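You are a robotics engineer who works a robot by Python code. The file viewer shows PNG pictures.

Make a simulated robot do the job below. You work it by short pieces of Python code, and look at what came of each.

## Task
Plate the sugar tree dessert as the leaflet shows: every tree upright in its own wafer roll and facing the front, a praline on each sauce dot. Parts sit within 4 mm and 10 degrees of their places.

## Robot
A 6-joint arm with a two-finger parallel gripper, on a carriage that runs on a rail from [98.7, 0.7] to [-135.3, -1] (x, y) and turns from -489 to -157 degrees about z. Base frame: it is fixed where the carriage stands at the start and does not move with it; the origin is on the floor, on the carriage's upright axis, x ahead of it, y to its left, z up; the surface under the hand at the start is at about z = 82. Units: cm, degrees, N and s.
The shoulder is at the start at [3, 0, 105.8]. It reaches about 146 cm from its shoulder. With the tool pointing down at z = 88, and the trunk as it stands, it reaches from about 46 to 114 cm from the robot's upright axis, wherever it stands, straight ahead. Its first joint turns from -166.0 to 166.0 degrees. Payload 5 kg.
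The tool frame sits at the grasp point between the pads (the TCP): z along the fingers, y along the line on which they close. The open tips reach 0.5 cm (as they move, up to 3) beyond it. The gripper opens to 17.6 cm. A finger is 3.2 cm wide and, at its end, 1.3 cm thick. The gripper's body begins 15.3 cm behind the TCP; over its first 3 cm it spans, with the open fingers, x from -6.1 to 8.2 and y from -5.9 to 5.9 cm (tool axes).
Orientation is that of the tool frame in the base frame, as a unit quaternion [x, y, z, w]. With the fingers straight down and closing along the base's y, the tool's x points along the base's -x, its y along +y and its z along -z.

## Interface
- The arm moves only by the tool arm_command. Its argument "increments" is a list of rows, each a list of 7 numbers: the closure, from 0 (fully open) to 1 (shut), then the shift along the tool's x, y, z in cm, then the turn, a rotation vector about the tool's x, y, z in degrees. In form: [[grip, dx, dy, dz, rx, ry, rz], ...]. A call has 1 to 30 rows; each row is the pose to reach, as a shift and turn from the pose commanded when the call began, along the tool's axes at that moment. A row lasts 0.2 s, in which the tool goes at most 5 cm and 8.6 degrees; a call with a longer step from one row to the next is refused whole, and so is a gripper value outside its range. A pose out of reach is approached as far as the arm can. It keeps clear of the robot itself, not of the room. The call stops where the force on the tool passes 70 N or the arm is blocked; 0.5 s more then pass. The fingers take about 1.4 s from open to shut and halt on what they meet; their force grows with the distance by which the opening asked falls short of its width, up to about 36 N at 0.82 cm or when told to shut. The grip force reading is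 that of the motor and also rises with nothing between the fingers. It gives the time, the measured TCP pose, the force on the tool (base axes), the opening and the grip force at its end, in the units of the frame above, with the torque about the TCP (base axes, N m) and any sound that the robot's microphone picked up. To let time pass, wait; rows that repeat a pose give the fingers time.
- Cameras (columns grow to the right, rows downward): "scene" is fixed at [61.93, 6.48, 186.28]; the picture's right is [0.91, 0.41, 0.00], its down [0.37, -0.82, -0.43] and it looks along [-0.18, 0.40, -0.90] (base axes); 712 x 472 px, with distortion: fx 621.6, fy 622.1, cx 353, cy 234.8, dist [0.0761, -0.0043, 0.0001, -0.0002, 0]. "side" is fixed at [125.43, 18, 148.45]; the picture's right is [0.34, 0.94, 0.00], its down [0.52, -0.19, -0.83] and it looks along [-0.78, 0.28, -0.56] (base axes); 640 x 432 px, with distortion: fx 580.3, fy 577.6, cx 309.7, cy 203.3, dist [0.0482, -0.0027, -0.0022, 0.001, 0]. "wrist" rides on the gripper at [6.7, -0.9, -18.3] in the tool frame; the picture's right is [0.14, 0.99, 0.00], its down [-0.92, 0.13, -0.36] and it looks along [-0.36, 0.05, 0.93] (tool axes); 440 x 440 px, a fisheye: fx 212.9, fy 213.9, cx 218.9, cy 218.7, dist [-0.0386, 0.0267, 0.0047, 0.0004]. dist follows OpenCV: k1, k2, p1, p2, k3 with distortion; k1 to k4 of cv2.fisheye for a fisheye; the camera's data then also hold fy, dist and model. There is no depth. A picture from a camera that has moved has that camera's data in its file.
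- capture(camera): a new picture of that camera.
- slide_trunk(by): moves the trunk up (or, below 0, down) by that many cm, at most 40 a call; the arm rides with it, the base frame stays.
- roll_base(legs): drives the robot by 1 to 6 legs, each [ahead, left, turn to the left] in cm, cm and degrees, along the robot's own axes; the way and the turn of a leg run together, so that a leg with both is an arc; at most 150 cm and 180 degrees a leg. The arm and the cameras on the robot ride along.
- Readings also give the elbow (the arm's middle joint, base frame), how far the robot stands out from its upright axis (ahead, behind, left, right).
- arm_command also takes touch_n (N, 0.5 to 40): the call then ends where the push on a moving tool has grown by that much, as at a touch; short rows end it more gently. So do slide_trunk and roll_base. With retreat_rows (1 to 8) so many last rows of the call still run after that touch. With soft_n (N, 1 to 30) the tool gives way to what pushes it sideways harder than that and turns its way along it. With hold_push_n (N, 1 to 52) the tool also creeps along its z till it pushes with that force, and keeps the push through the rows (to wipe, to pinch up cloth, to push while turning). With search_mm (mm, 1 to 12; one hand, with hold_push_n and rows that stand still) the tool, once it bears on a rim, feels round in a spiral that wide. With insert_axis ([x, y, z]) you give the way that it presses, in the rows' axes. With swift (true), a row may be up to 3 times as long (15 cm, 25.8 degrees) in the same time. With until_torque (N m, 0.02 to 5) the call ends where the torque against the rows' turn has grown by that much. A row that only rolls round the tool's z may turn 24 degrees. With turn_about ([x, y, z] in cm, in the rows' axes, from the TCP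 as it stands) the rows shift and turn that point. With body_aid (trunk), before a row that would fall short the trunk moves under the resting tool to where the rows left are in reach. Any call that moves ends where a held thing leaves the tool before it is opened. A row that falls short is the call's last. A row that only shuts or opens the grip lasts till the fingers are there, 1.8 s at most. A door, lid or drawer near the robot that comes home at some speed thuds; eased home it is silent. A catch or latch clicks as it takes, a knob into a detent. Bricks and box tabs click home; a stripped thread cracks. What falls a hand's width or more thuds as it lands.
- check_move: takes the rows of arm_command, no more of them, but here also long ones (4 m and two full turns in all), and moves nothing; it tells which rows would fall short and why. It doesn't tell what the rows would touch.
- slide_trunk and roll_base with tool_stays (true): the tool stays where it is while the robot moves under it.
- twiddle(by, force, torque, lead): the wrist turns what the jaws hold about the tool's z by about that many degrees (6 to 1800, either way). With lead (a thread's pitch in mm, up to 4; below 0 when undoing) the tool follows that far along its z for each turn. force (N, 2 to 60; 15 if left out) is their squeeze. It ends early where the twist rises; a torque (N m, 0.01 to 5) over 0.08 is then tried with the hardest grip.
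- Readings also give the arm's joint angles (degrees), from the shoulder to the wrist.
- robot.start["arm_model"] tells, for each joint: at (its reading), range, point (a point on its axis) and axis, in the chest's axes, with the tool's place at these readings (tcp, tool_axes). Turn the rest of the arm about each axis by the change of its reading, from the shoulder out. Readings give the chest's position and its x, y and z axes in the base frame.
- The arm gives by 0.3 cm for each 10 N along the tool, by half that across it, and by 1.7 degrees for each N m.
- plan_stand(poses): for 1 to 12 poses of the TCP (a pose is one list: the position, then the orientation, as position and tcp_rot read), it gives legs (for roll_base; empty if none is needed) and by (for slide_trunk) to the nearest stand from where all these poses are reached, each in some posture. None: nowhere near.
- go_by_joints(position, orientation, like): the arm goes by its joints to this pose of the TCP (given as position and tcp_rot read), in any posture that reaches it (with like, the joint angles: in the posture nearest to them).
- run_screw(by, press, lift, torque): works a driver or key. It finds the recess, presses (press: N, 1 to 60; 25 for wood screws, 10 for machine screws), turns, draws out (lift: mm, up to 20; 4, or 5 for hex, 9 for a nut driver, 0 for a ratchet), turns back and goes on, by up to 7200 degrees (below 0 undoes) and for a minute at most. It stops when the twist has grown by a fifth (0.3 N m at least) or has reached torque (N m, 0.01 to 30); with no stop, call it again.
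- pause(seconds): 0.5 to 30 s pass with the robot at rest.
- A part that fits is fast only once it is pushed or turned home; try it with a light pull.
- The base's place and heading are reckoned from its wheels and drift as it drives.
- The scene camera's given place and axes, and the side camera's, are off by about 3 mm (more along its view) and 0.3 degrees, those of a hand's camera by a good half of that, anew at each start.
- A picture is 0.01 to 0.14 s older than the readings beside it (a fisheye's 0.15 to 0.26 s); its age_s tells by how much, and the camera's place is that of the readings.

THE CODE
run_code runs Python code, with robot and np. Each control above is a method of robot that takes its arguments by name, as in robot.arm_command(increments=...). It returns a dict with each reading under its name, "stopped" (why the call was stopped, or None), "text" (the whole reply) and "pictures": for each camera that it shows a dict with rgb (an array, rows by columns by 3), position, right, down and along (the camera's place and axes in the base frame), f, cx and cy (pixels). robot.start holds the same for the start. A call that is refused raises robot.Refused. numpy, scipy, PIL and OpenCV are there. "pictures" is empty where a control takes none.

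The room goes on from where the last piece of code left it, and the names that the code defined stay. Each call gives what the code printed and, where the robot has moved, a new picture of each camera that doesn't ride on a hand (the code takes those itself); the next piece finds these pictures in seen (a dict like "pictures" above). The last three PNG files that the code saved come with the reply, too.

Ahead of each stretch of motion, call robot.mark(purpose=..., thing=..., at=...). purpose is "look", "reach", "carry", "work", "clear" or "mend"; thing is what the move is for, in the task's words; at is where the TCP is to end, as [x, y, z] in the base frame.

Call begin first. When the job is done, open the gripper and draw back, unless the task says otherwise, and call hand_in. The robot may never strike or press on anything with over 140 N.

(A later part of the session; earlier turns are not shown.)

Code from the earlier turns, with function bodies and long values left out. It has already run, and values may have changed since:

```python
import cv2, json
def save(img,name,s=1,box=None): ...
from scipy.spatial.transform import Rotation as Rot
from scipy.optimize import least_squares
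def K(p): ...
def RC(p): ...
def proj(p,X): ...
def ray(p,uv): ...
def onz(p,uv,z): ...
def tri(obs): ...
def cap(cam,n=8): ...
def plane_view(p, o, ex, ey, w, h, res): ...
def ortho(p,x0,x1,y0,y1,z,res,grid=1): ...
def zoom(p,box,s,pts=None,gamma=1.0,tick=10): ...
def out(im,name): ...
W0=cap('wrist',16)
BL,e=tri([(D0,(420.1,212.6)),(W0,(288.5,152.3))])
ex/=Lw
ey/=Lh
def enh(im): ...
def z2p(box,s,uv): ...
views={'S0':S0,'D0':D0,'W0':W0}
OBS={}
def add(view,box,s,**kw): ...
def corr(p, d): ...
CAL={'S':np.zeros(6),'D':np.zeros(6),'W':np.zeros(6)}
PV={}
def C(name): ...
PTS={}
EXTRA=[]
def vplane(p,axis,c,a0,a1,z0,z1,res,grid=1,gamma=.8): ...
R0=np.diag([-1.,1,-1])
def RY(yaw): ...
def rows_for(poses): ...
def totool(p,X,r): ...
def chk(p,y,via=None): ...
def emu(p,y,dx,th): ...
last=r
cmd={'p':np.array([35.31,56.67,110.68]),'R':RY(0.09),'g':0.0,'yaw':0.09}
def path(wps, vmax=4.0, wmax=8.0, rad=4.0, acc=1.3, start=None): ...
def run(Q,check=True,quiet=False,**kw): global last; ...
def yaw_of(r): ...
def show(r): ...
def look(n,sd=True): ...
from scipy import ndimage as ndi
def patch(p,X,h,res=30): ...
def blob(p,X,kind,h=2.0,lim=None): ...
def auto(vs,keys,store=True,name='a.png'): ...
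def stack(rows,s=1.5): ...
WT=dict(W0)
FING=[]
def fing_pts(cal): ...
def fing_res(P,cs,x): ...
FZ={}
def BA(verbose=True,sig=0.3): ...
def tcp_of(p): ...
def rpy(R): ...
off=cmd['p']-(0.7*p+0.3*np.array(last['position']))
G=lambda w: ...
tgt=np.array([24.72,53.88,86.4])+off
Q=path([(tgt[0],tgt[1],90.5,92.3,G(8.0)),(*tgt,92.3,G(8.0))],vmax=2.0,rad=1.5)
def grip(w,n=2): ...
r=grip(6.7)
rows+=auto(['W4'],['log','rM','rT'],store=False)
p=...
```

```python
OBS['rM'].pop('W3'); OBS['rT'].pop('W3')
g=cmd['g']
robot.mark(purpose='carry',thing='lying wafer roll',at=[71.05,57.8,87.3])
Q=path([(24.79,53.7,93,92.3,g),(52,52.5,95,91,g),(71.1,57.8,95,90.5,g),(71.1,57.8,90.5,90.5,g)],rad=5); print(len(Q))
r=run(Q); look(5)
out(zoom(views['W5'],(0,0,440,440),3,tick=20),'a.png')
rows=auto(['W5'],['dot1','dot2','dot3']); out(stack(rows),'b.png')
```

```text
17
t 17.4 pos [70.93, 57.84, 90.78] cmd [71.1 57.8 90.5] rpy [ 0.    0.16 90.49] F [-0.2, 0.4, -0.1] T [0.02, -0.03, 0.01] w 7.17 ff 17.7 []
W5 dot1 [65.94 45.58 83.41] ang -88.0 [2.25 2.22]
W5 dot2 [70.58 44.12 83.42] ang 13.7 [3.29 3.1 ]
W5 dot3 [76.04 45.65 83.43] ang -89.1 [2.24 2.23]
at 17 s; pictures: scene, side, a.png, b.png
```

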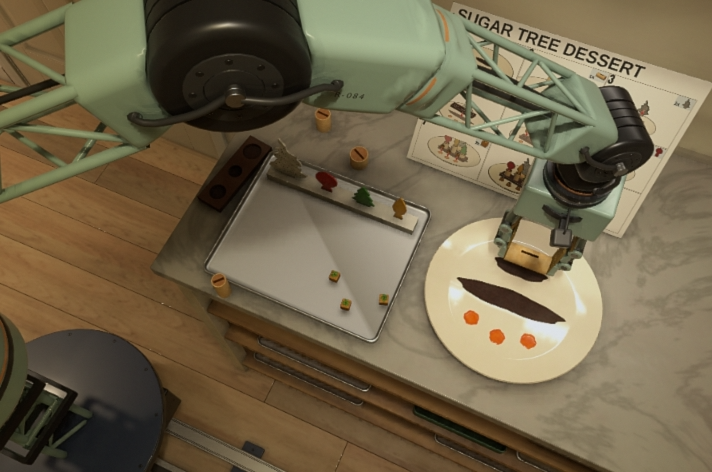

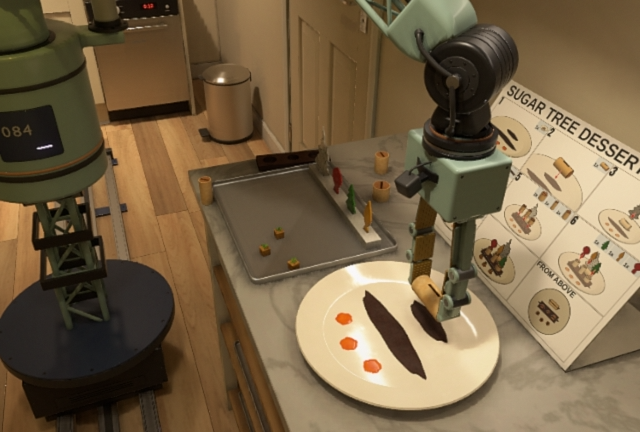

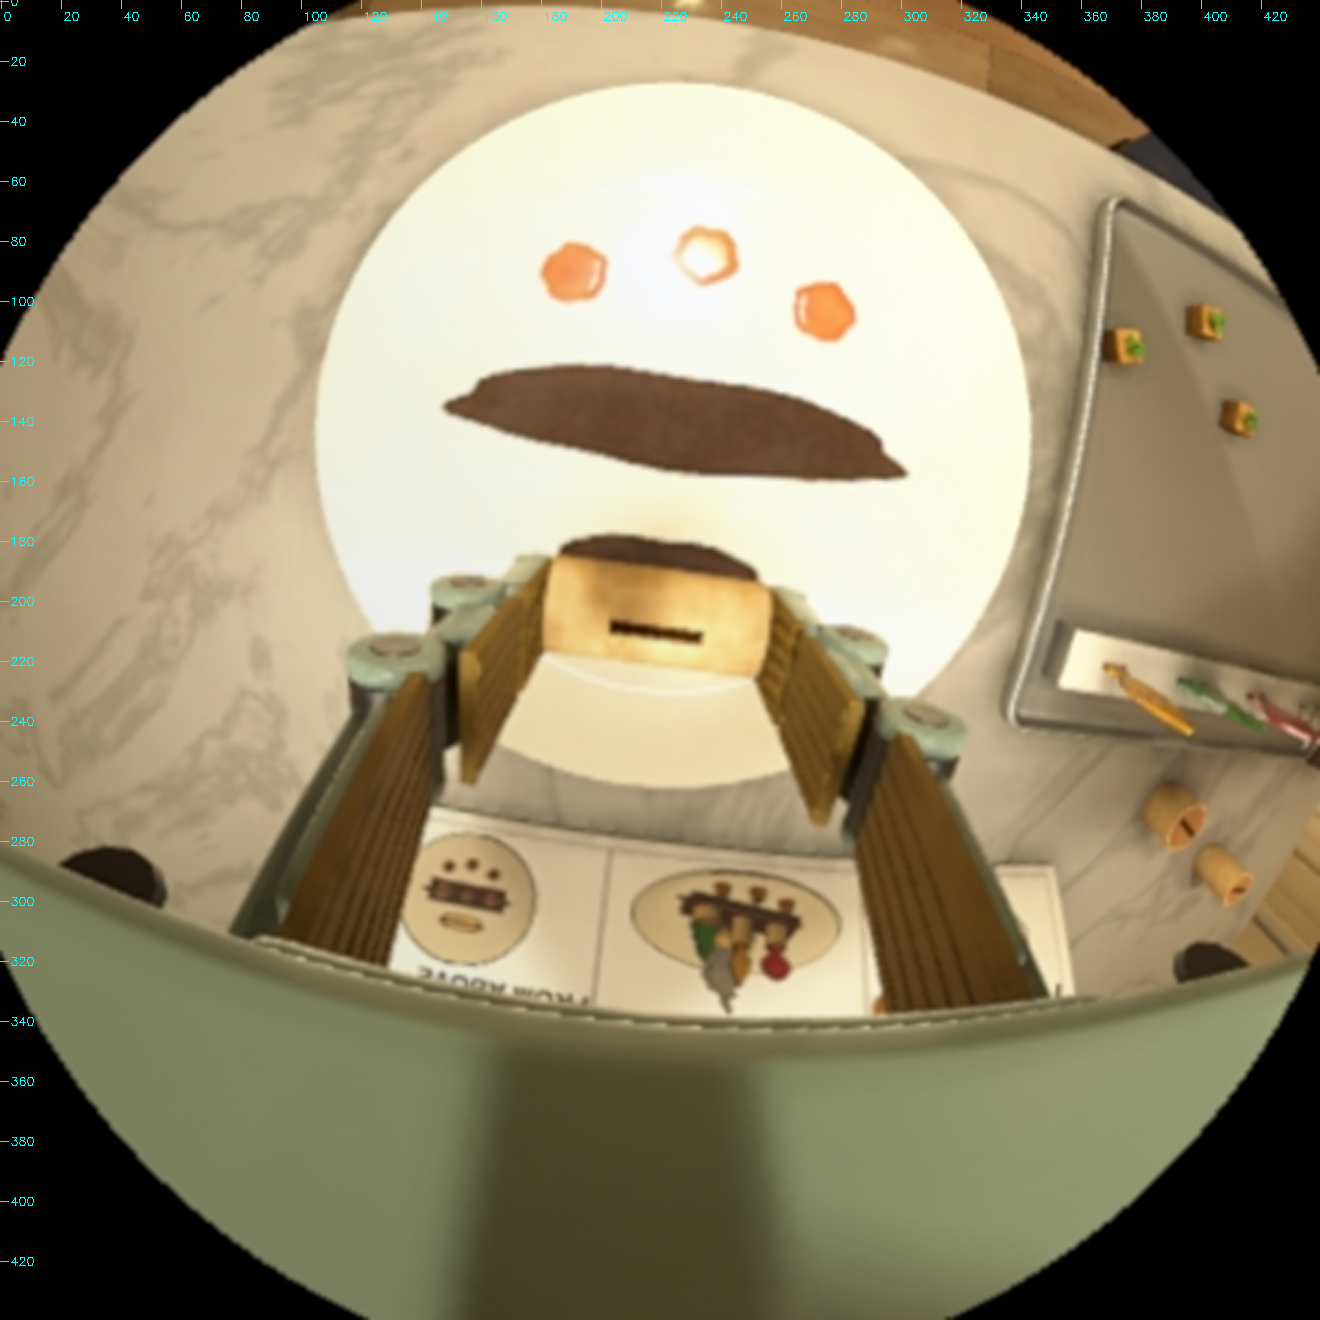

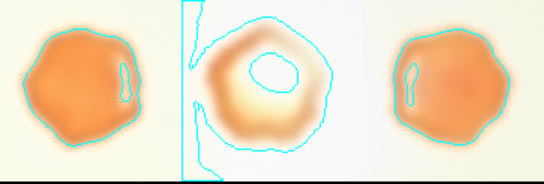

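```python
print(views['W5']['position']); look(5); print(views['W5']['position'])
OBS['dot2'].pop('W5')
def blob_fill(p,X):
    im,xx,yy=patch(p,X,2.0); v=im[...,0]-im[...,2]; near=np.hypot(xx,yy)<0.9
    bg=np.median(v[np.hypot(xx,yy)>1.7]); pk=np.percentile(v[near],80)
    m=ndi.binary_fill_holes(v>(bg+pk)/2); lab,n=ndi.label(m); m=lab==lab[m.shape[0]//2,m.shape[1]//2]
    return np.r_[X[0]+xx[m].mean(),X[1]+yy[m].mean(),X[2]],m.sum()/900
for k in('dot1','dot3'):
    Y,a=blob_fill(C('W5'),PTS[k]); print(k,Y,a); OBS[k]['W5']=tuple(proj(C('W5'),Y)[0])
add('W5',(0,0),3,Ll=(910,473),Lr=(442,407),p1=(1249,422),p2=(1217,323),p3=(1134,347))
Y,ang,sz,vis=blob(C('W5'),np.array([35.5,66.8,85.6]),'slot',lim=1.6); print(Y,ang)
BA(['dot1','dot2','dot3','Ll','Lr','Sl','Sr','log','p1','p2','p3'])
p,R=tcp_of(C('W5')); print(p,rpy(R),cmd)
Y,ang,sz,vis=blob(C('W5'),p+[0,0.1,-0.75],'slot'); print('held slot',Y,ang,Y-p)
out(ortho(C('W5'),58,84,40,64,83.4,45,1),'a.png')
o=BL+ex*14.5-ey*10.5
out(enh(plane_view(C('W5'),o,ex,ey,28,11,55)),'b.png')
out(np.hstack([enh(plane_view(C(v),BL+ex*29-ey*9,ex,ey,12,9,60)) for v in('S1','D1')]),'c.png')
```

```text
[ 71.87  51.13 109.09]
[ 71.87  51.13 109.09]
dot1 [65.94 45.58 83.41] 5.046666666666667
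dot3 [76.03 45.66 83.43] 5.065555555555555
[35.19 66.96 85.6 ] -27.049048155998094
cal {'S': array([ 0.06, -0.06,  0.28,  0.15, -0.35, -0.08]), 'D': array([ 0.01, -0.05,  0.16,  0.07,  0.22,  0.02]), 'W': array([-0.05,  0.17,  0.08, -0.18,  0.11,  0.02])} 
sd W [0.04 0.08 0.19 0.08 0.08 0.07] cost 40.77318536715404
{'W0': array([ 0.01, -0.01, -0.02,  0.02,  0.01, -0.  ]), 'W1': array([ 0.11,  0.01,  0.09, -0.03,  0.06, -0.  ]), 'W2': array([ 0.03,  0.01, -0.12,  0.01, -0.02,  0.01]), 'W3': array([ 0.  , -0.05, -0.  ,  0.01,  0.  ,  0.  ]), 'W5': array([-0.02, -0.03,  0.  ,  0.01,  0.  ,  0.  ])}
dot1 [66.   45.56 83.54] sd [0.06 0.06 0.21] S0(0.0,0.1) D0(0.0,-0.0) W0(0.2,-0.2) W1(0.2,0.0) W2(-0.1,-0.2) W5(-0.0,-0.1)
dot2 [71.   44.19 83.56] sd [0.07 0.06 0.22] S0(-0.0,0.2) D0(0.1,-0.1) W0(0.1,-0.1) W1(0.1,0.0)
dot3 [76.01 45.64 83.57] sd [0.07 0.06 0.22] S0(0.2,0.1) D0(-0.1,0.0) W0(0.2,0.1) W1(0.1,0.1) W5(0.2,-0.1)
Ll [61.21 51.46 83.55] sd [0.06 0.05 0.22] S0(-0.3,0.0) D0(-0.1,-0.1) W0(-0.5,-0.1) W2(0.1,0.1) W5(-0.6,0.2)
Lr [80.69 51.64 83.53] sd [0.08 0.07 0.22] S0(-0.0,-0.2) D0(-0.1,0.1) W0(0.0,0.2) W5(0.0,-0.1)
Sl [66.11 57.84 83.53] sd [0.07 0.06 0.22] S0(-0.1,0.3) D0(0.0,0.0) W0(-0.0,-0.2) W2(-0.2,0.3)
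Sr [75.74 58.   83.53] sd [0.08 0.07 0.22] S0(-0.0,0.0) D0(0.0,-0.1) W0(-0.1,0.2)
log [24.74 53.92 85.88] sd [0.05 0.05 0.23] S0(0.3,0.0) D0(0.2,-0.0) W0(-0.1,0.0) W1(-0.1,-0.4) W2(-0.0,0.1) W3(0.0,-0.1)
p1 [41.4  42.94 84.6 ] sd [0.05 0.05 0.22] S0(0.2,0.2) D0(0.4,-0.1) W0(0.2,-0.1) W2(0.2,-0.1) W5(0.2,-0.2)
p2 [45.41 38.94 84.62] sd [0.06 0.05 0.21] S0(0.3,-0.7) D0(-0.1,0.1) W0(0.0,0.1) W2(0.2,-0.3) W5(-0.0,-0.1)
p3 [51.02 42.47 84.61] sd [0.05 0.05 0.21] S0(-0.1,-0.2) D0(-0.1,0.3) W0(0.0,0.2) W2(-0.1,-0.2) W5(0.1,0.2)
[70.99 57.76 90.73] [-0.14  0.18 90.5 ] {'p': array([71.1, 57.8, 90.5]), 'R': array([[ 0.01, -1.  ,  0.  ],
       [-1.  , -0.01,  0.  ],
       [ 0.  ,  0.  , -1.  ]]), 'g': np.float64(0.6193181818181819), 'yaw': np.float64(90.5)}
held slot [71.09 57.81 89.98] -0.0018017099785083701 [ 0.11  0.04 -0.75]
at 17 s; pictures: a.png, b.png, c.png
```

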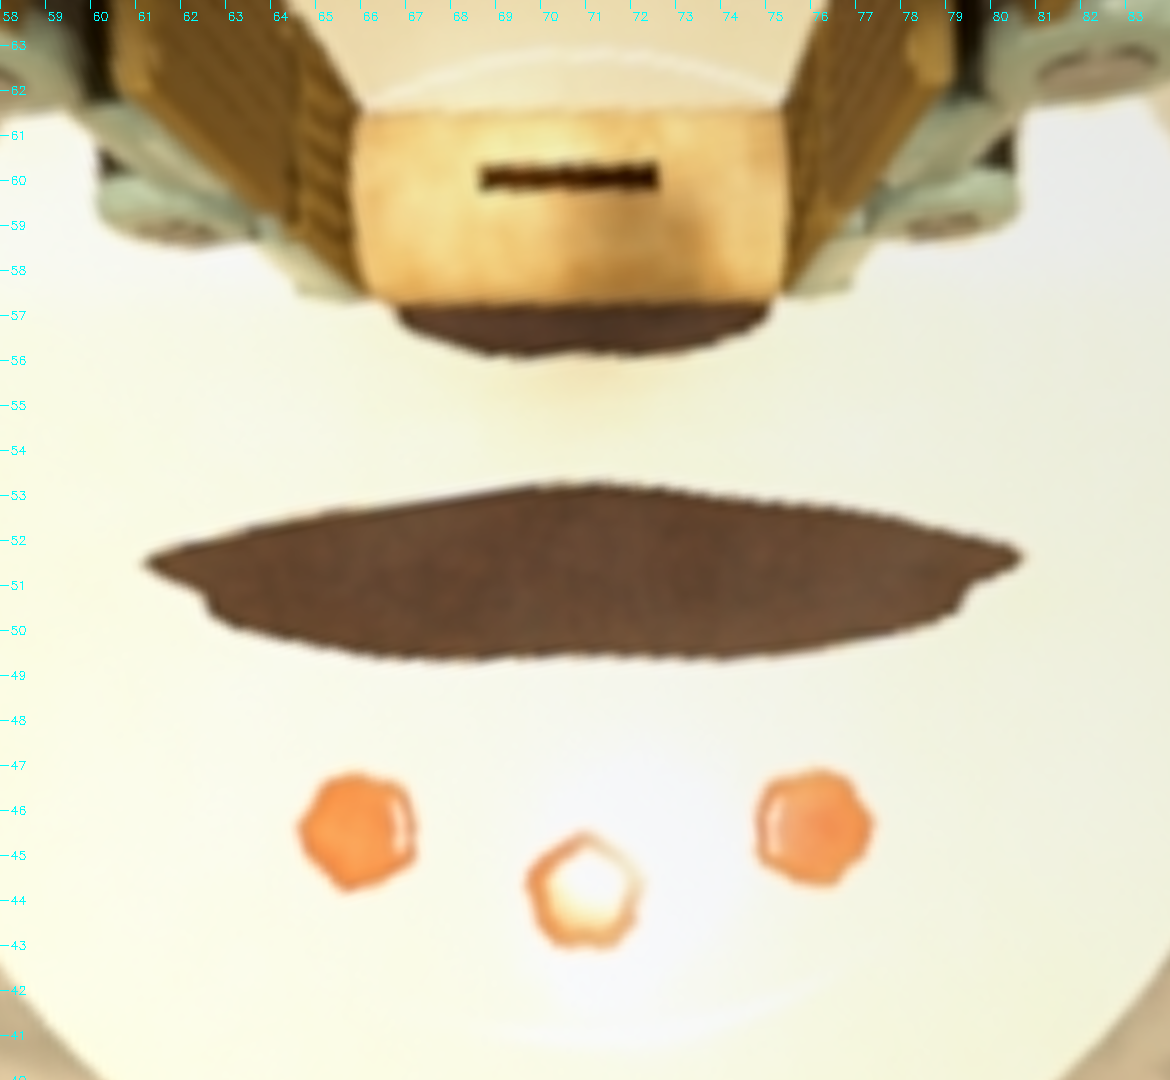

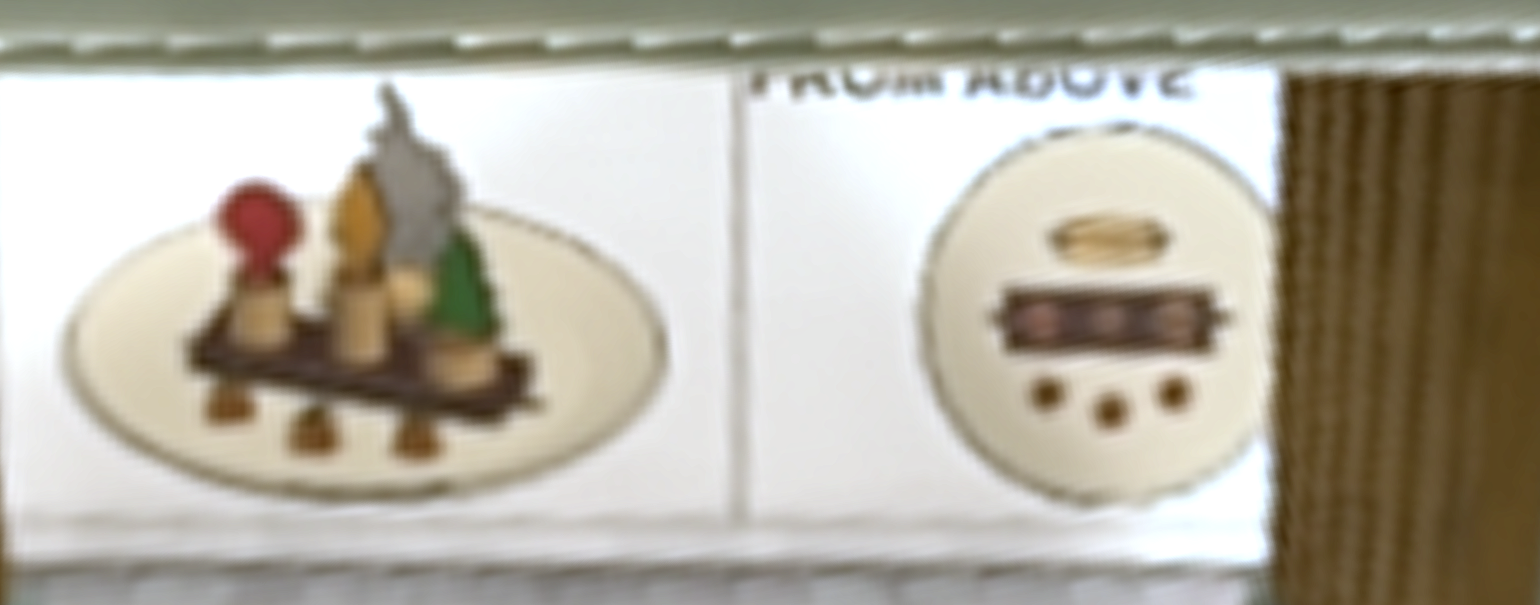

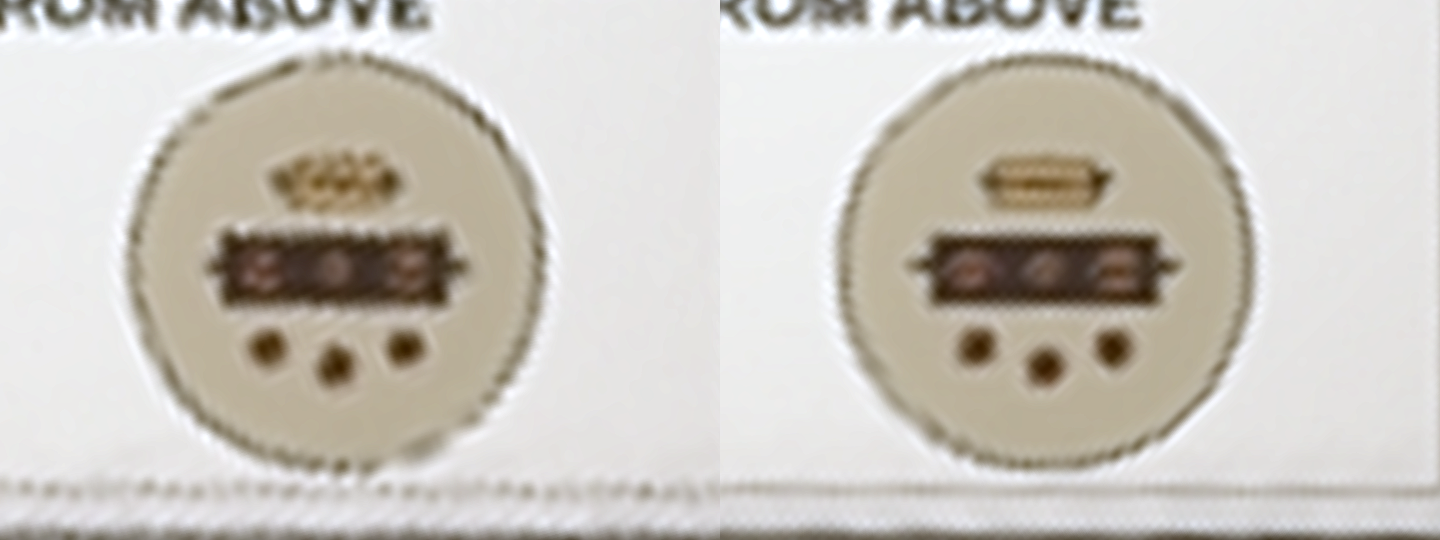

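```python
def pv(p,o,ex,ey,w,h,res):
    q=dict(p); q['rgb']=p['f32']; return plane_view(q,o,ex,ey,w,h,res)
def edges_ellipse(im,c,r0):
    g=im.mean(2); P=[]
    for a in np.radians(np.arange(0,360,4)):
        t=np.arange(r0*.88,r0*1.12,.5); v=ndi.map_coordinates(g,[c[1]+t*np.sin(a),c[0]+t*np.cos(a)],order=1)
        i=np.argmin(ndi.gaussian_filter1d(v,3)); P.append([c[0]+t[i]*np.cos(a),c[1]+t[i]*np.sin(a)])
    P=np.array(P)
    s=least_squares(lambda x:(np.hypot((P[:,0]-x[0])/x[2]+x[4]*(P[:,1]-x[1])/x[3],(P[:,1]-x[1])/x[3])-1)*r0,[c[0],c[1],r0,r0,0],loss='cauchy'); return s.x
# real plate rim
def rimfit():
    obs=[]
    for v in('S1','W0','W5'):
        p=C(v)
        for a in np.radians(np.arange(0,360,6)):
            t=np.arange(13.5,16.5,.02); X=np.c_[71+t*np.cos(a),51.9+t*np.sin(a),np.full(len(t),85)]
            uv=proj(p,X); val=ndi.map_coordinates(p['f32'].mean(2),uv[:,::-1].T,order=1); d=ndi.gaussian_filter1d(val,3,order=1); i=np.argmin(d)
            if d[i]<-1.2: obs.append((p,ray(p,uv[i])[0]))
    O=np.array([p['position'] for p,r in obs]); Rr=np.array([r for p,r in obs])
    def f(x):
        X=O+Rr*((x[2]-O[:,2])/Rr[:,2])[:,None]; return np.hypot(X[:,0]-x[0],X[:,1]-x[1])-x[3]
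    return least_squares(f,[71,51.9,85,15],loss='cauchy',f_scale=.05).x
PL=rimfit(); print('plate',PL)
for v,c in(('S1',(336,262)),('D1',(327,262)),('S0',(336,262))):
    im=pv(C(v),BL+ex*29-ey*9,ex,ey,12,9,60); e=edges_ellipse(im,c,205); print(v,e)
    a=np.arange(-15,15,.05); xx,yy=np.meshgrid(a,-a); vv=e[1]-yy/PL[3]*e[3]; uu=e[0]+(xx/PL[3]+e[4]*yy/PL[3])*e[2]
    T=cv2.remap(im,uu.astype(np.float32),vv.astype(np.float32),cv2.INTER_LINEAR); b=T[...,2]; bg=np.median(b[(np.hypot(xx,yy)<13)&(np.hypot(xx,yy)>11)])
    for nm,(x0,x1,y0,y1) in dict(log=(-6,6,3.2,8.6),bar=(-8.9,8.9,-4,3),d1=(-7,-3,-8.2,-4.2),d2=(-2,2,-9.7,-5.7),d3=(3,7,-8.2,-4.2)).items():
        m=(xx>x0)&(xx<x1)&(yy>y0)&(yy<y1); pk=np.percentile(b[m],15); w=np.clip(((bg-b)/(bg-pk)-.3)/.4,0,1)*m
        print('  ',nm,np.array([(w*xx).sum(),(w*yy).sum()])/w.sum())
for v in('S1','D1','W0'):
    for nm,c,h in(('short',[70.95,57.8,83.53],5.5),('long',[70.95,51.4,83.53],10.5)):
        im,xx,yy=patch(C(v),np.array(c),h); gq=im[...,1]; m=(gq<(gq.min()+np.percentile(gq,80))/2)&(abs(yy)<2.5)
        mm=m&(abs(xx)<1)
        print(v,nm,'centroid',c[0]+xx[m].mean(),c[1]+yy[m].mean(),'mid width',c[1]+yy[mm].min(),c[1]+yy[mm].max())
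```

```text
plate [70.94 51.79 84.94 14.95]
S1 [336.52 263.38 201.19 200.67   0.01]
   log [-0.09  6.04]
   bar [-0.09 -0.46]
   d1 [-5.07 -6.31]
   d2 [-0.   -7.67]
   d3 [ 5.11 -6.3 ]
D1 [325.99 262.42 201.33 202.09  -0.  ]
   log [-0.07  5.87]
   bar [-0.06 -0.55]
   d1 [-5.14 -6.26]
   d2 [-0.06 -7.71]
   d3 [ 5.   -6.34]
S0 [336.51 263.47 201.17 200.69   0.01]
   log [-0.08  6.05]
   bar [-0.09 -0.46]
   d1 [-5.07 -6.3 ]
   d2 [-0.   -7.67]
   d3 [ 5.11 -6.29]
S1 short centroid 70.88568432724293 57.59961914862845 mid width 56.06666666666666 59.33333333333333
S1 long centroid 70.92326493704279 51.2157726197275 mid width 49.43333333333333 53.266666666666666
D1 short centroid 70.92013652981332 57.57229285968488 mid width 56.06666666666666 59.266666666666666
D1 long centroid 70.96639289828556 51.191844548349934 mid width 49.43333333333333 53.233333333333334
W0 short centroid 70.95535377040335 57.53849656009712 mid width 56.03333333333333 59.266666666666666
W0 long centroid 70.9017359716438 51.16346038658577 mid width 49.33333333333333 53.166666666666664
at 17 s; pictures: none, as the robot has not moved
```

```python
def descend(xy,yaw,zc,zend,step=0.1,touch=3,g=None,fast=0.5,**kw):
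    # quick to a little above the expected touch zc, then short rows
    g=cmd['g'] if g is None else g
    p0=cmd['p'].copy(); y0=cmd['yaw']; zs=[]; z=p0[2]
    while z>zend+1e-6:
        z=max(zend,z-(step if z<=zc+0.3 else min(fast,max(step,(z-zc-0.2)*0.5)))); zs.append(z)
    Q=[]
    for i,z in enumerate(zs):
        t=min(1,(i+1)/3); Q.append([p0[0]+(xy[0]-p0[0])*t,p0[1]+(xy[1]-p0[1])*t,z,y0+(yaw-y0)*t,g])
    print('rows',len(Q)); assert len(Q)<=30
    r=run(np.array(Q),touch_n=touch,**kw); cmd.update(R=RY(yaw),yaw=yaw); return r
r=descend((70.99,57.72),90.8,87.3,86.7); print(r['text'])
look(6)
p,R=tcp_of(C('W6')); print(p,rpy(R))
out(ortho(C('W6'),62,80,48,64,85,60,1),'a.png')
out(zoom(views['D6'],(385,270,485,360),10),'b.png')
```

```text
rows 17
STOPPED stopped in row 15: the force on the tool changed by as much as was asked; the commanded pose now lies on the row's line, as far along as the tool got
t 20.9 pos [70.85, 57.88, 87.17] cmd [70.85 57.88 87.17] rpy [ 0.16  0.16 90.49] F [-0.8, 0.0, 0.3] T [-0.04, 0.01, 0.0] w 7.17 ff 17.1 []
t: 20.9
position: [70.85, 57.88, 87.17]
tcp_rot: [0.71, -0.704, 0.0, 0.002]
contact_force: [-0.8, 0.0, 0.3]
ft_torque: [-0.04, 0.01, 0.0]
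width: 7.17
finger_force: 17.1
joint angles: [-35.0, 67.2, 0.0, 61.9, -0.1, 51.1, -55.4]
elbow: [38.88, 35.46, 146.52]
joints allow a turn about the tool's z of: [220.0, -110.0]
trunk travel left (down, up): [-22.4, 12.6]
robot x, y, heading: [-15.24, -0.22, 0.2]
stands out: [136.5, 143.6, 64.8, 24.7]
chest position: [-14.65, -0.08, 125.71]
chest axes: [[1.0, 0.0015, 0.0], [-0.0015, 1.0, 0.0], [0.0, 0.0, 1.0]]
stopped in row 15: the force on the tool changed by as much as was asked; the commanded pose now lies on the row's line, as far along as the tool got
[70.9  57.81 87.23] [-0.02  0.24 90.55]
at 21 s; pictures: scene, side, a.png, b.png
```

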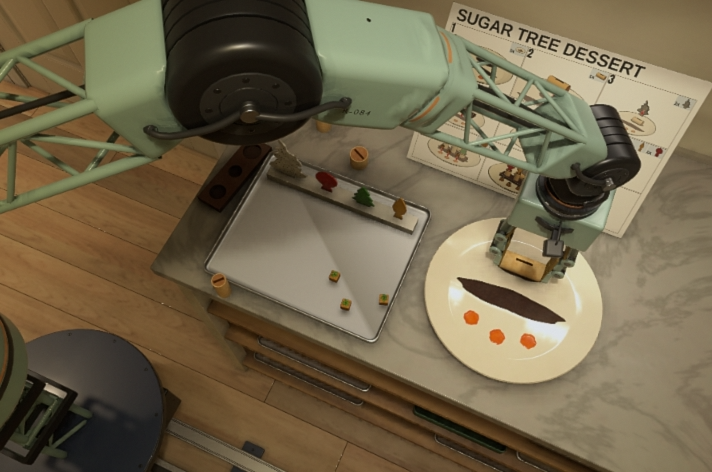

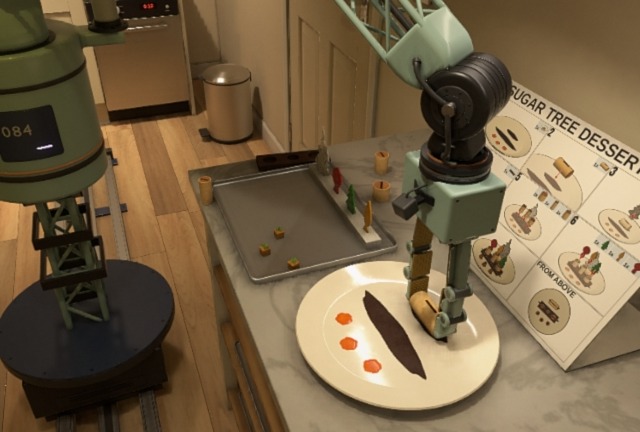

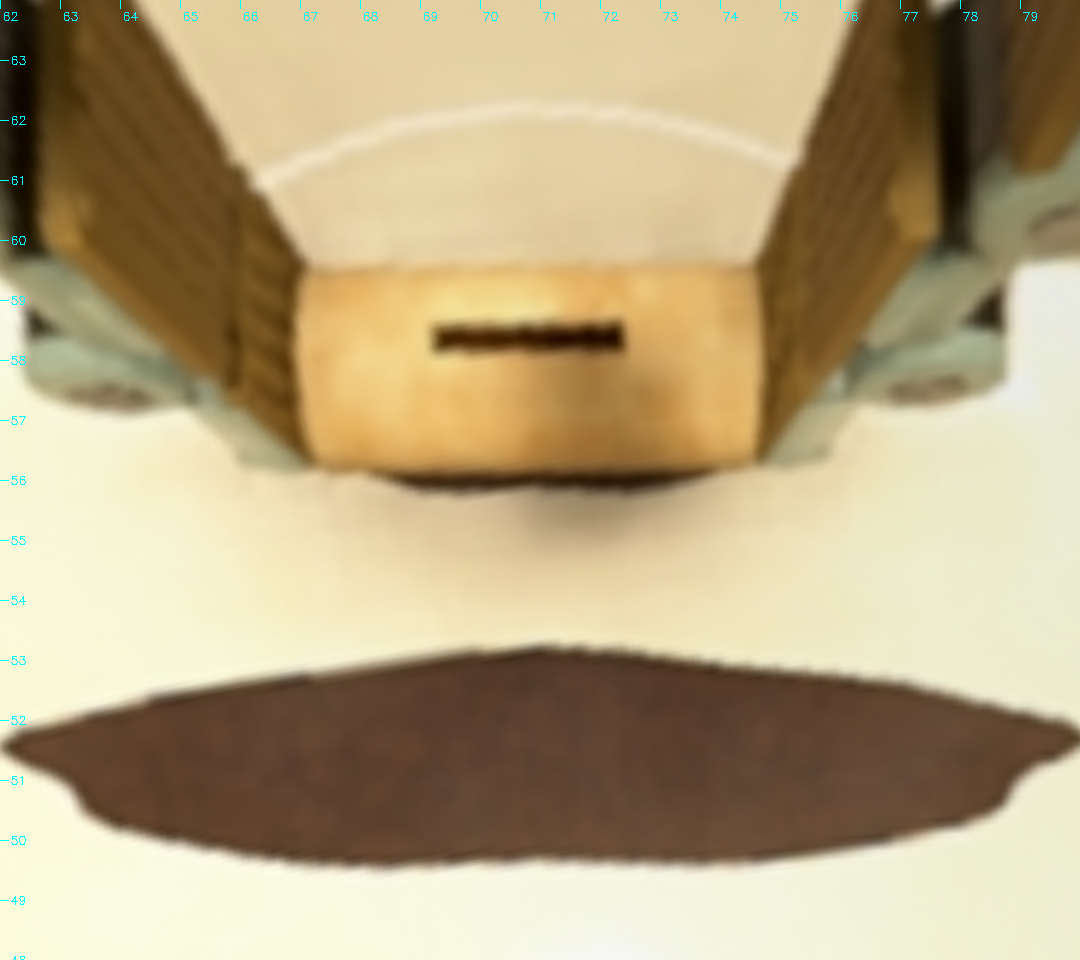

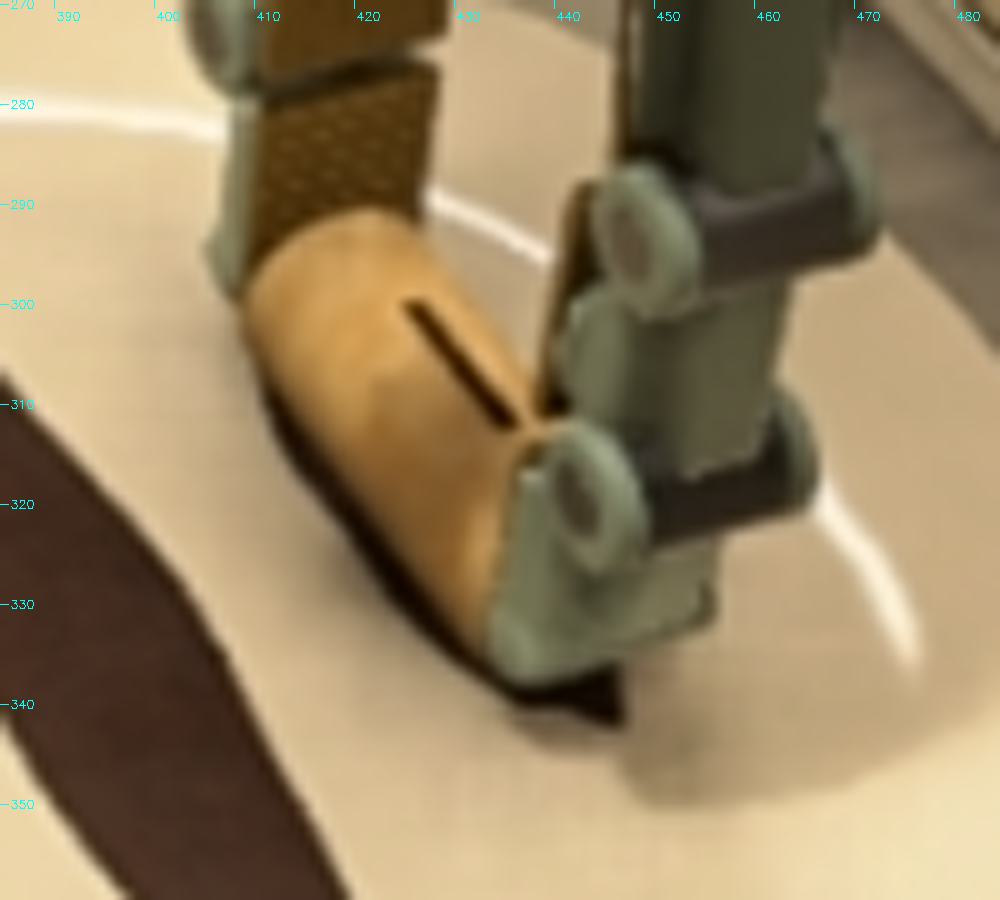

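```python
cmd['p']=np.array([70.99,57.72,87.2])
robot.mark(purpose='clear',thing='lying wafer roll',at=[71,57.7,93])
r=grip(8.6,1)
run(path([(70.99,57.72,91.5,90.8,G(8.6))],vmax=2.5)) if False else None
robot.mark(purpose='reach',thing='big sugar tree',at=[24.85,58.1,91.5])
Q=path([(70.99,57.72,98,90.8,G(8.6)),(46,57,103,40,G(5)),(24.9,58.15,103,0,G(3.0)),(24.9,58.15,99.5,0,G(3.0))],rad=5); print(len(Q))
r=run(Q); look(7)
out(zoom(views['W7'],(0,0,440,440),3,tick=20),'a.png')
out(zoom(views['W7'],(170,130,270,250),10),'b.png')
```

```text
t 21.4 pos [70.85, 57.88, 87.16] cmd [70.99 57.72 87.2 ] rpy [ 0.08  0.24 90.97] F [0.4, -0.2, 0.3] T [-0.01, 0.05, 0.01] w 8.63 ff 0.0 ['mean force: [0.07, 0.03, 0.09]']
18
t 25.4 pos [24.85, 58.26, 99.45] cmd [24.9  58.15 99.5 ] rpy [-0.11  0.    0.11] F [0.7, 0.3, -0.4] T [-0.04, 0.0, 0.01] w 3.02 ff 0.1 []
at 25 s; pictures: scene, side, a.png, b.png
```

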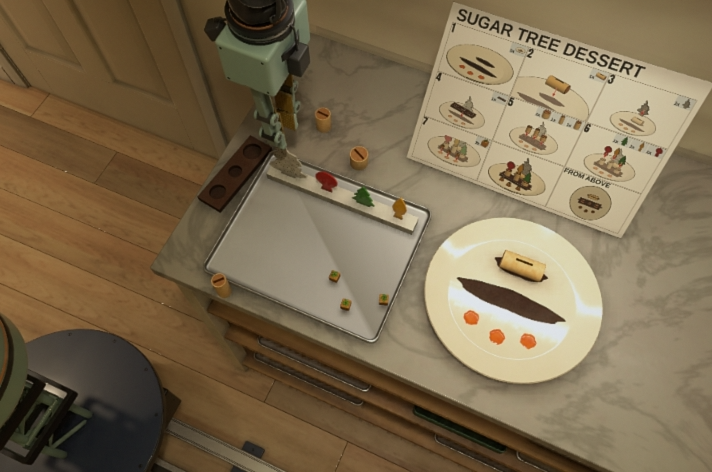

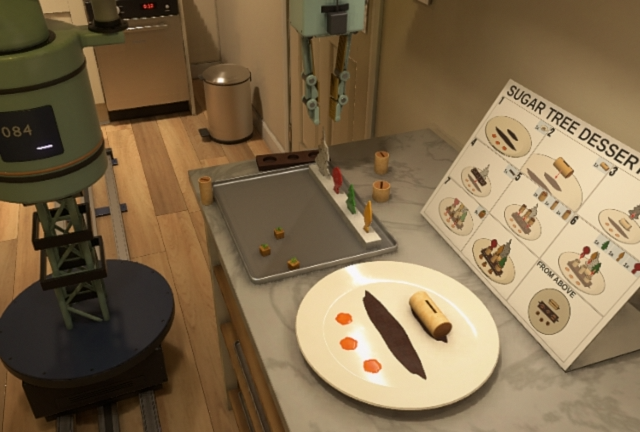

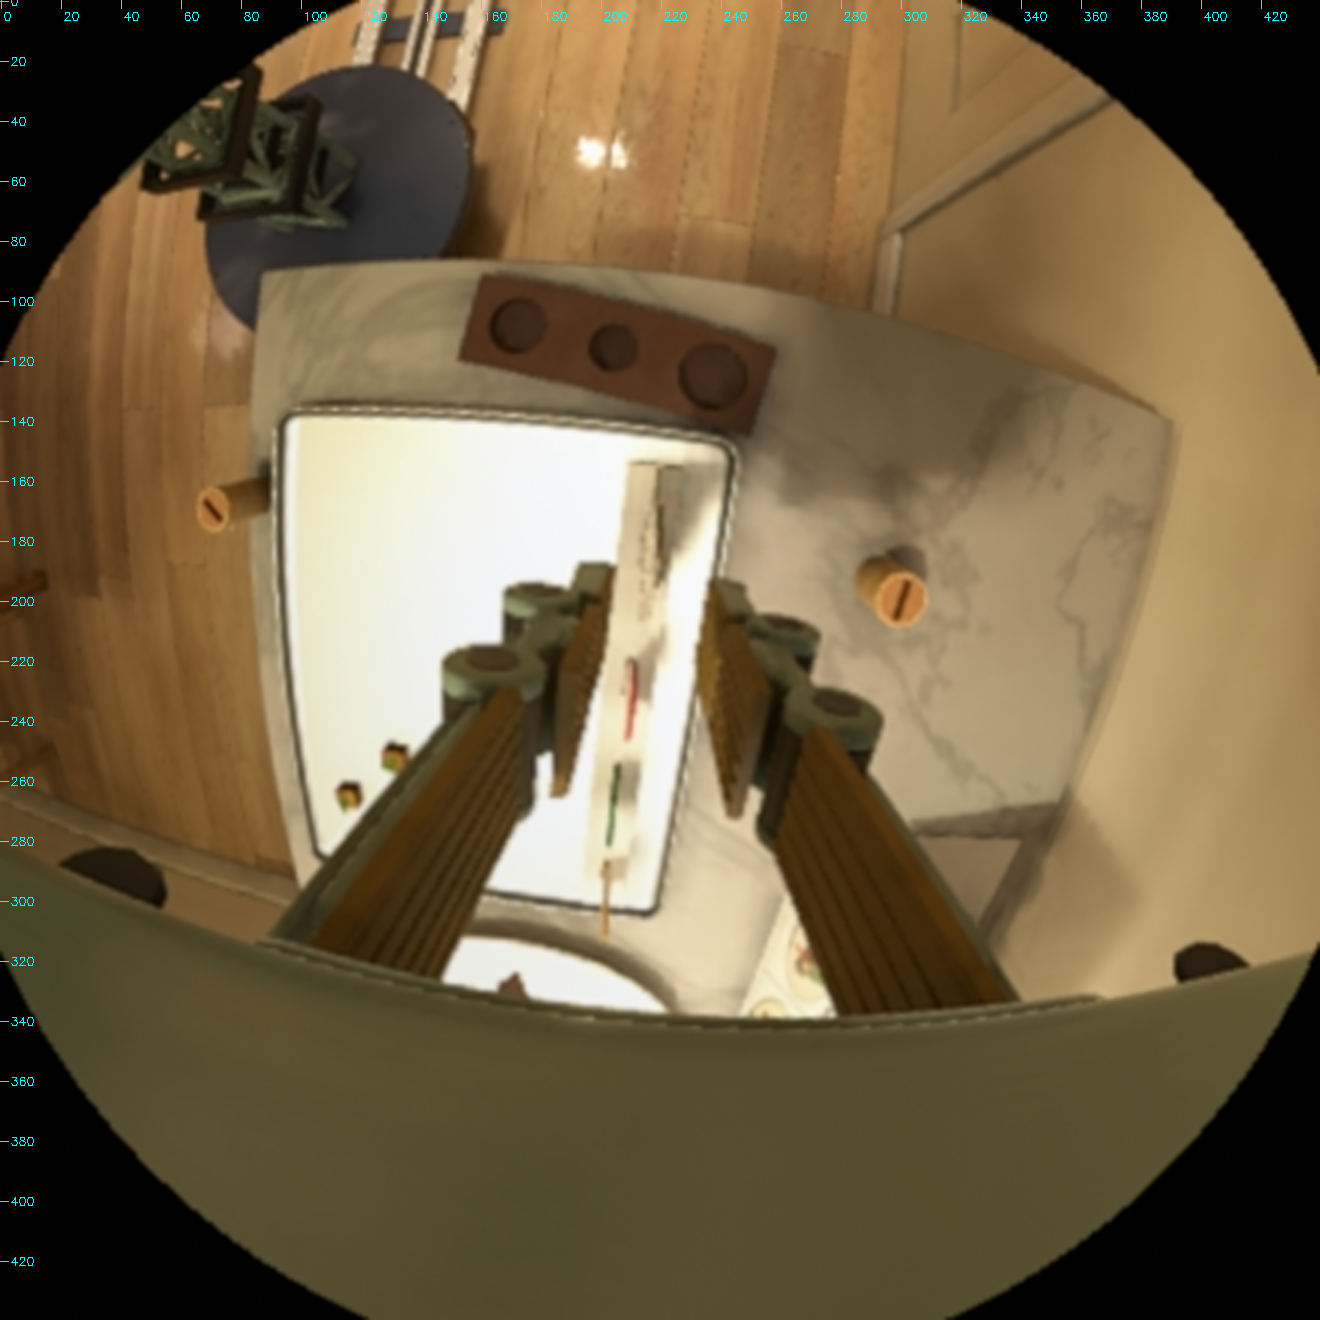

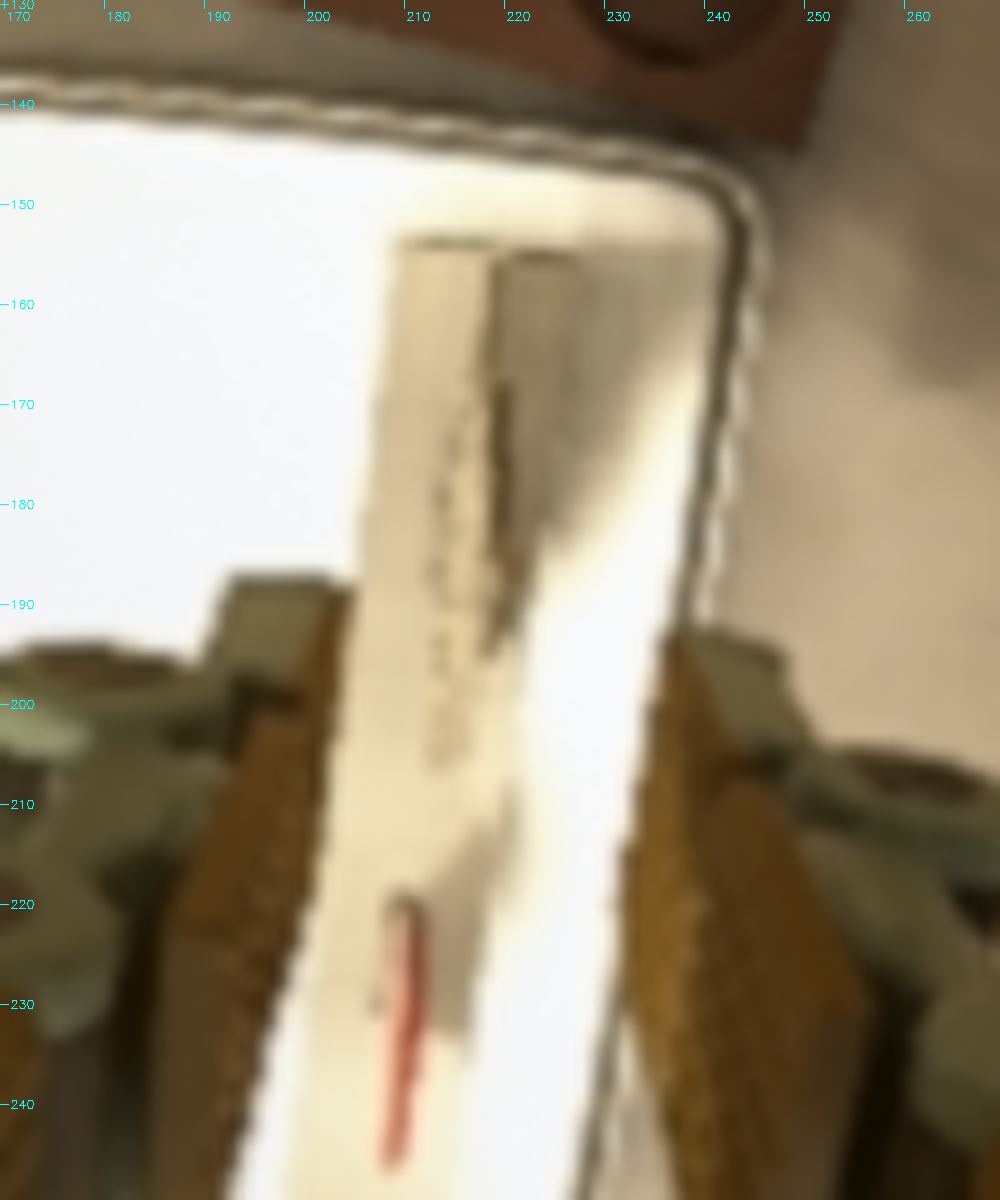

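```python
def circ(p,X,r0,sign=1,ch=0,dr=0.45,arc=None):
    # edge fit of a circle on the plane z=X[2]; sign=+1: brighter outside
    P=[]; img=p['f32'][...,ch] if not callable(ch) else ch(p['f32'])
    for a in np.radians(np.arange(0,360,8) if arc is None else np.arange(arc[0],arc[1],5)):
        t=np.arange(r0-dr-.2,r0+dr+.2,.02); Q=np.c_[X[0]+t*np.cos(a),X[1]+t*np.sin(a),np.full(len(t),X[2])]
        v=ndi.map_coordinates(img,proj(p,Q)[:,::-1].T,order=3,mode='nearest'); d=sign*ndi.gaussian_filter1d(v,3,order=1); i=10+np.argmax(d[10:-10]); P.append(Q[i,:2])
    P=np.array(P); s=least_squares(lambda x:np.hypot(*(P-x[:2]).T)-x[2],[X[0],X[1],r0],loss='cauchy',f_scale=.04)
    return np.r_[s.x[:2],X[2]],s.x[2],np.median(abs(s.fun))
for v in['S0','W0','W1','W7']:
    for k,r0 in(('sM',1.5),('sT',1.3),('sW',1.8)):
        if v=='W0' and k=='sW': continue
        Y,rr,e=circ(C(v),PTS[k],r0); print(v,k,Y,'r %.2f e %.3f'%(rr,e)); OBS[k][v]=tuple(proj(C(v),Y)[0])
Y,rr,e=circ(C('W2'),PTS['sM'],1.5); print(Y,rr,e); OBS['sM']['W2']=tuple(proj(C('W2'),Y)[0])
rows=auto(['W7'],['rM','rT'])
views['S0b']=views['S7']
PTS['log2']=np.array([70.9,57.85,86.6]); rows+=auto(['S7','D7'],['log2']); rows+=auto(['W6'],['log2','dot1','dot3'])
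for k in('dot1','dot3'):
    Y,a=blob_fill(C('W6'),PTS[k]); OBS[k]['W6']=tuple(proj(C('W6'),Y)[0])
BA(['sM','sT','sW','rM','rT','rW','log','log2','bigtip','dot1','dot3','rk1','rk2','rk3'])
p,R=tcp_of(C('W7')); print(p,rpy(R),cmd['p'])
out(np.vstack([ortho(C(v),19,53,54,62,84.55,40,1) for v in('W7','W1','S7','W2')]),'a.png')
out(stack(rows),'b.png')
out(np.hstack([vplane(C('S7'),'y',57.7,19,30,82,97,55),vplane(C('D7'),'x',24.9,53,63,83,102,43.43)[:825]]),'c.png')
```

```text
S0 sM [14.09 49.3  83.85] r 1.58 e 0.015
S0 sT [14.9  54.64 83.87] r 1.33 e 0.014
S0 sW [15.73 59.93 83.9 ] r 1.82 e 0.013
W0 sM [14.18 49.34 83.85] r 1.58 e 0.019
W0 sT [14.99 54.65 83.87] r 1.32 e 0.018
W1 sM [14.07 49.31 83.85] r 1.59 e 0.014
W1 sT [14.89 54.63 83.87] r 1.34 e 0.019
W1 sW [15.69 59.96 83.9 ] r 1.85 e 0.017
W7 sM [14.15 49.13 83.85] r 1.57 e 0.011
W7 sT [14.93 54.38 83.87] r 1.32 e 0.017
W7 sW [15.73 59.69 83.9 ] r 1.84 e 0.016
[14.17 49.31 83.85] 1.5819987276495673 0.012094177213346935
W7 rM [25.46 71.34 86.77] ang -4.9 [2.15 0.47]
W7 rT [24.72 32.68 87.98] ang 49.6 [1.57 0.44]
S7 log2 [70.82 57.67 86.6 ] ang 0.5 [2.84 0.39]
D7 log2 [70.92 57.64 86.6 ] ang 0.5 [2.82 0.38]
W6 log2 [71.02 57.81 86.6 ] ang -0.2 [2.88 0.42]
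W6 dot1 [66.01 45.66 83.54] ang -77.8 [2.25 2.18]
W6 dot3 [76.07 45.75 83.57] ang 65.8 [2.24 2.19]
cal {'S': array([ 0.06, -0.07,  0.27,  0.12, -0.35, -0.16]), 'D': array([ 0.1 , -0.09,  0.12,  0.02,  0.16, -0.02]), 'W': array([-0.03,  0.13,  0.09, -0.2 ,  0.09, -0.06])} 
sd W [0.04 0.08 0.18 0.08 0.08 0.07] cost 53.899221909035866
{'W0': array([-0.  , -0.02, -0.  ,  0.01,  0.  , -0.01]), 'W1': array([ 0.08,  0.  ,  0.11, -0.03,  0.06, -0.01]), 'W2': array([ 0.03, -0.03, -0.09,  0.02, -0.02,  0.  ]), 'W3': array([-0.  , -0.08, -0.  ,  0.02, -0.  ,  0.  ]), 'W5': array([-0.03, -0.  ,  0.01,  0.  , -0.  , -0.  ]), 'W6': array([ 0.04, -0.07,  0.01,  0.01,  0.01, -0.02]), 'W7': array([ 0.15,  0.05, -0.09, -0.02,  0.03,  0.03])}
dot1 [66.   45.56 83.51] sd [0.05 0.05 0.21] S0(-0.1,-0.0) D0(-0.0,-0.2) W0(0.2,-0.3) W1(0.2,-0.0) W2(-0.1,-0.2) W5(0.1,-0.0) W6(-0.3,-0.0)
dot3 [76.03 45.66 83.53] sd [0.06 0.06 0.21] S0(0.2,0.0) D0(-0.1,0.0) W0(0.2,0.1) W1(0.2,0.0) W5(0.2,-0.0) W6(-0.1,-0.1)
rM [25.49 71.69 86.69] sd [0.05 0.07 0.23] S0(-0.1,0.2) D0(-0.0,0.0) W0(-0.1,-0.0) W1(-0.1,-0.0) W2(0.1,-0.1) W7(0.5,0.3)
rW [35.45 66.76 85.7 ] sd [0.05 0.06 0.23] S0(0.0,0.0) D0(0.0,-0.0) W0(-0.1,0.0) W1(0.1,-0.0)
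rT [24.73 32.62 87.91] sd [0.06 0.06 0.21] S0(0.1,0.1) D0(0.2,0.1) W0(0.1,-0.1) W1(0.3,-0.1) W2(-0.1,-0.1) W7(-0.4,-0.2)
log [24.74 53.88 85.82] sd [0.05 0.05 0.22] S0(0.2,-0.0) D0(0.2,-0.1) W0(-0.1,0.0) W1(-0.1,-0.4) W2(-0.0,0.2) W3(-0.0,-0.2)
sW [15.69 59.88 83.83] sd [0.07 0.07 0.26] S0(-0.1,-0.1) W0(-0.1,0.1) W1(-0.1,0.1) W7(0.1,0.0)
sT [14.91 54.57 83.81] sd [0.07 0.06 0.24] S0(0.0,0.0) D0(-0.1,0.0) W0(-0.1,-0.3) W1(-0.0,0.1) W7(0.2,0.1)
sM [14.12 49.25 83.75] sd [0.07 0.06 0.23] S0(0.2,0.1) D0(-0.1,0.1) W0(-0.1,-0.1) W2(0.3,0.1) W1(0.0,0.2) W7(-0.0,0.0)
bigtip [23.77 58.3  95.23] sd [0.1  0.07 0.27] S0(-0.0,-0.1) W0(-0.0,0.1)
rk1 [50.75 59.3  84.48] sd [0.07 0.08 0.23] S0(0.0,-0.0) D0(-0.0,0.0)
rk2 [50.78 56.33 84.63] sd [0.08 0.08 0.23] S0(0.1,-0.3) D0(-0.3,0.2)
rk3 [20.96 56.29 84.48] sd [0.11 0.09 0.25] S0(-0.0,0.1) D0(0.1,-0.0)
log2 [70.93 57.7  86.55] sd [0.06 0.07 0.23] S7(0.6,0.2) D7(0.3,0.0) W6(0.4,-0.1)
[24.95 58.18 99.62] [-0.17  0.01  0.  ] [24.9  58.15 99.5 ]
at 25 s; pictures: a.png, b.png, c.png
```

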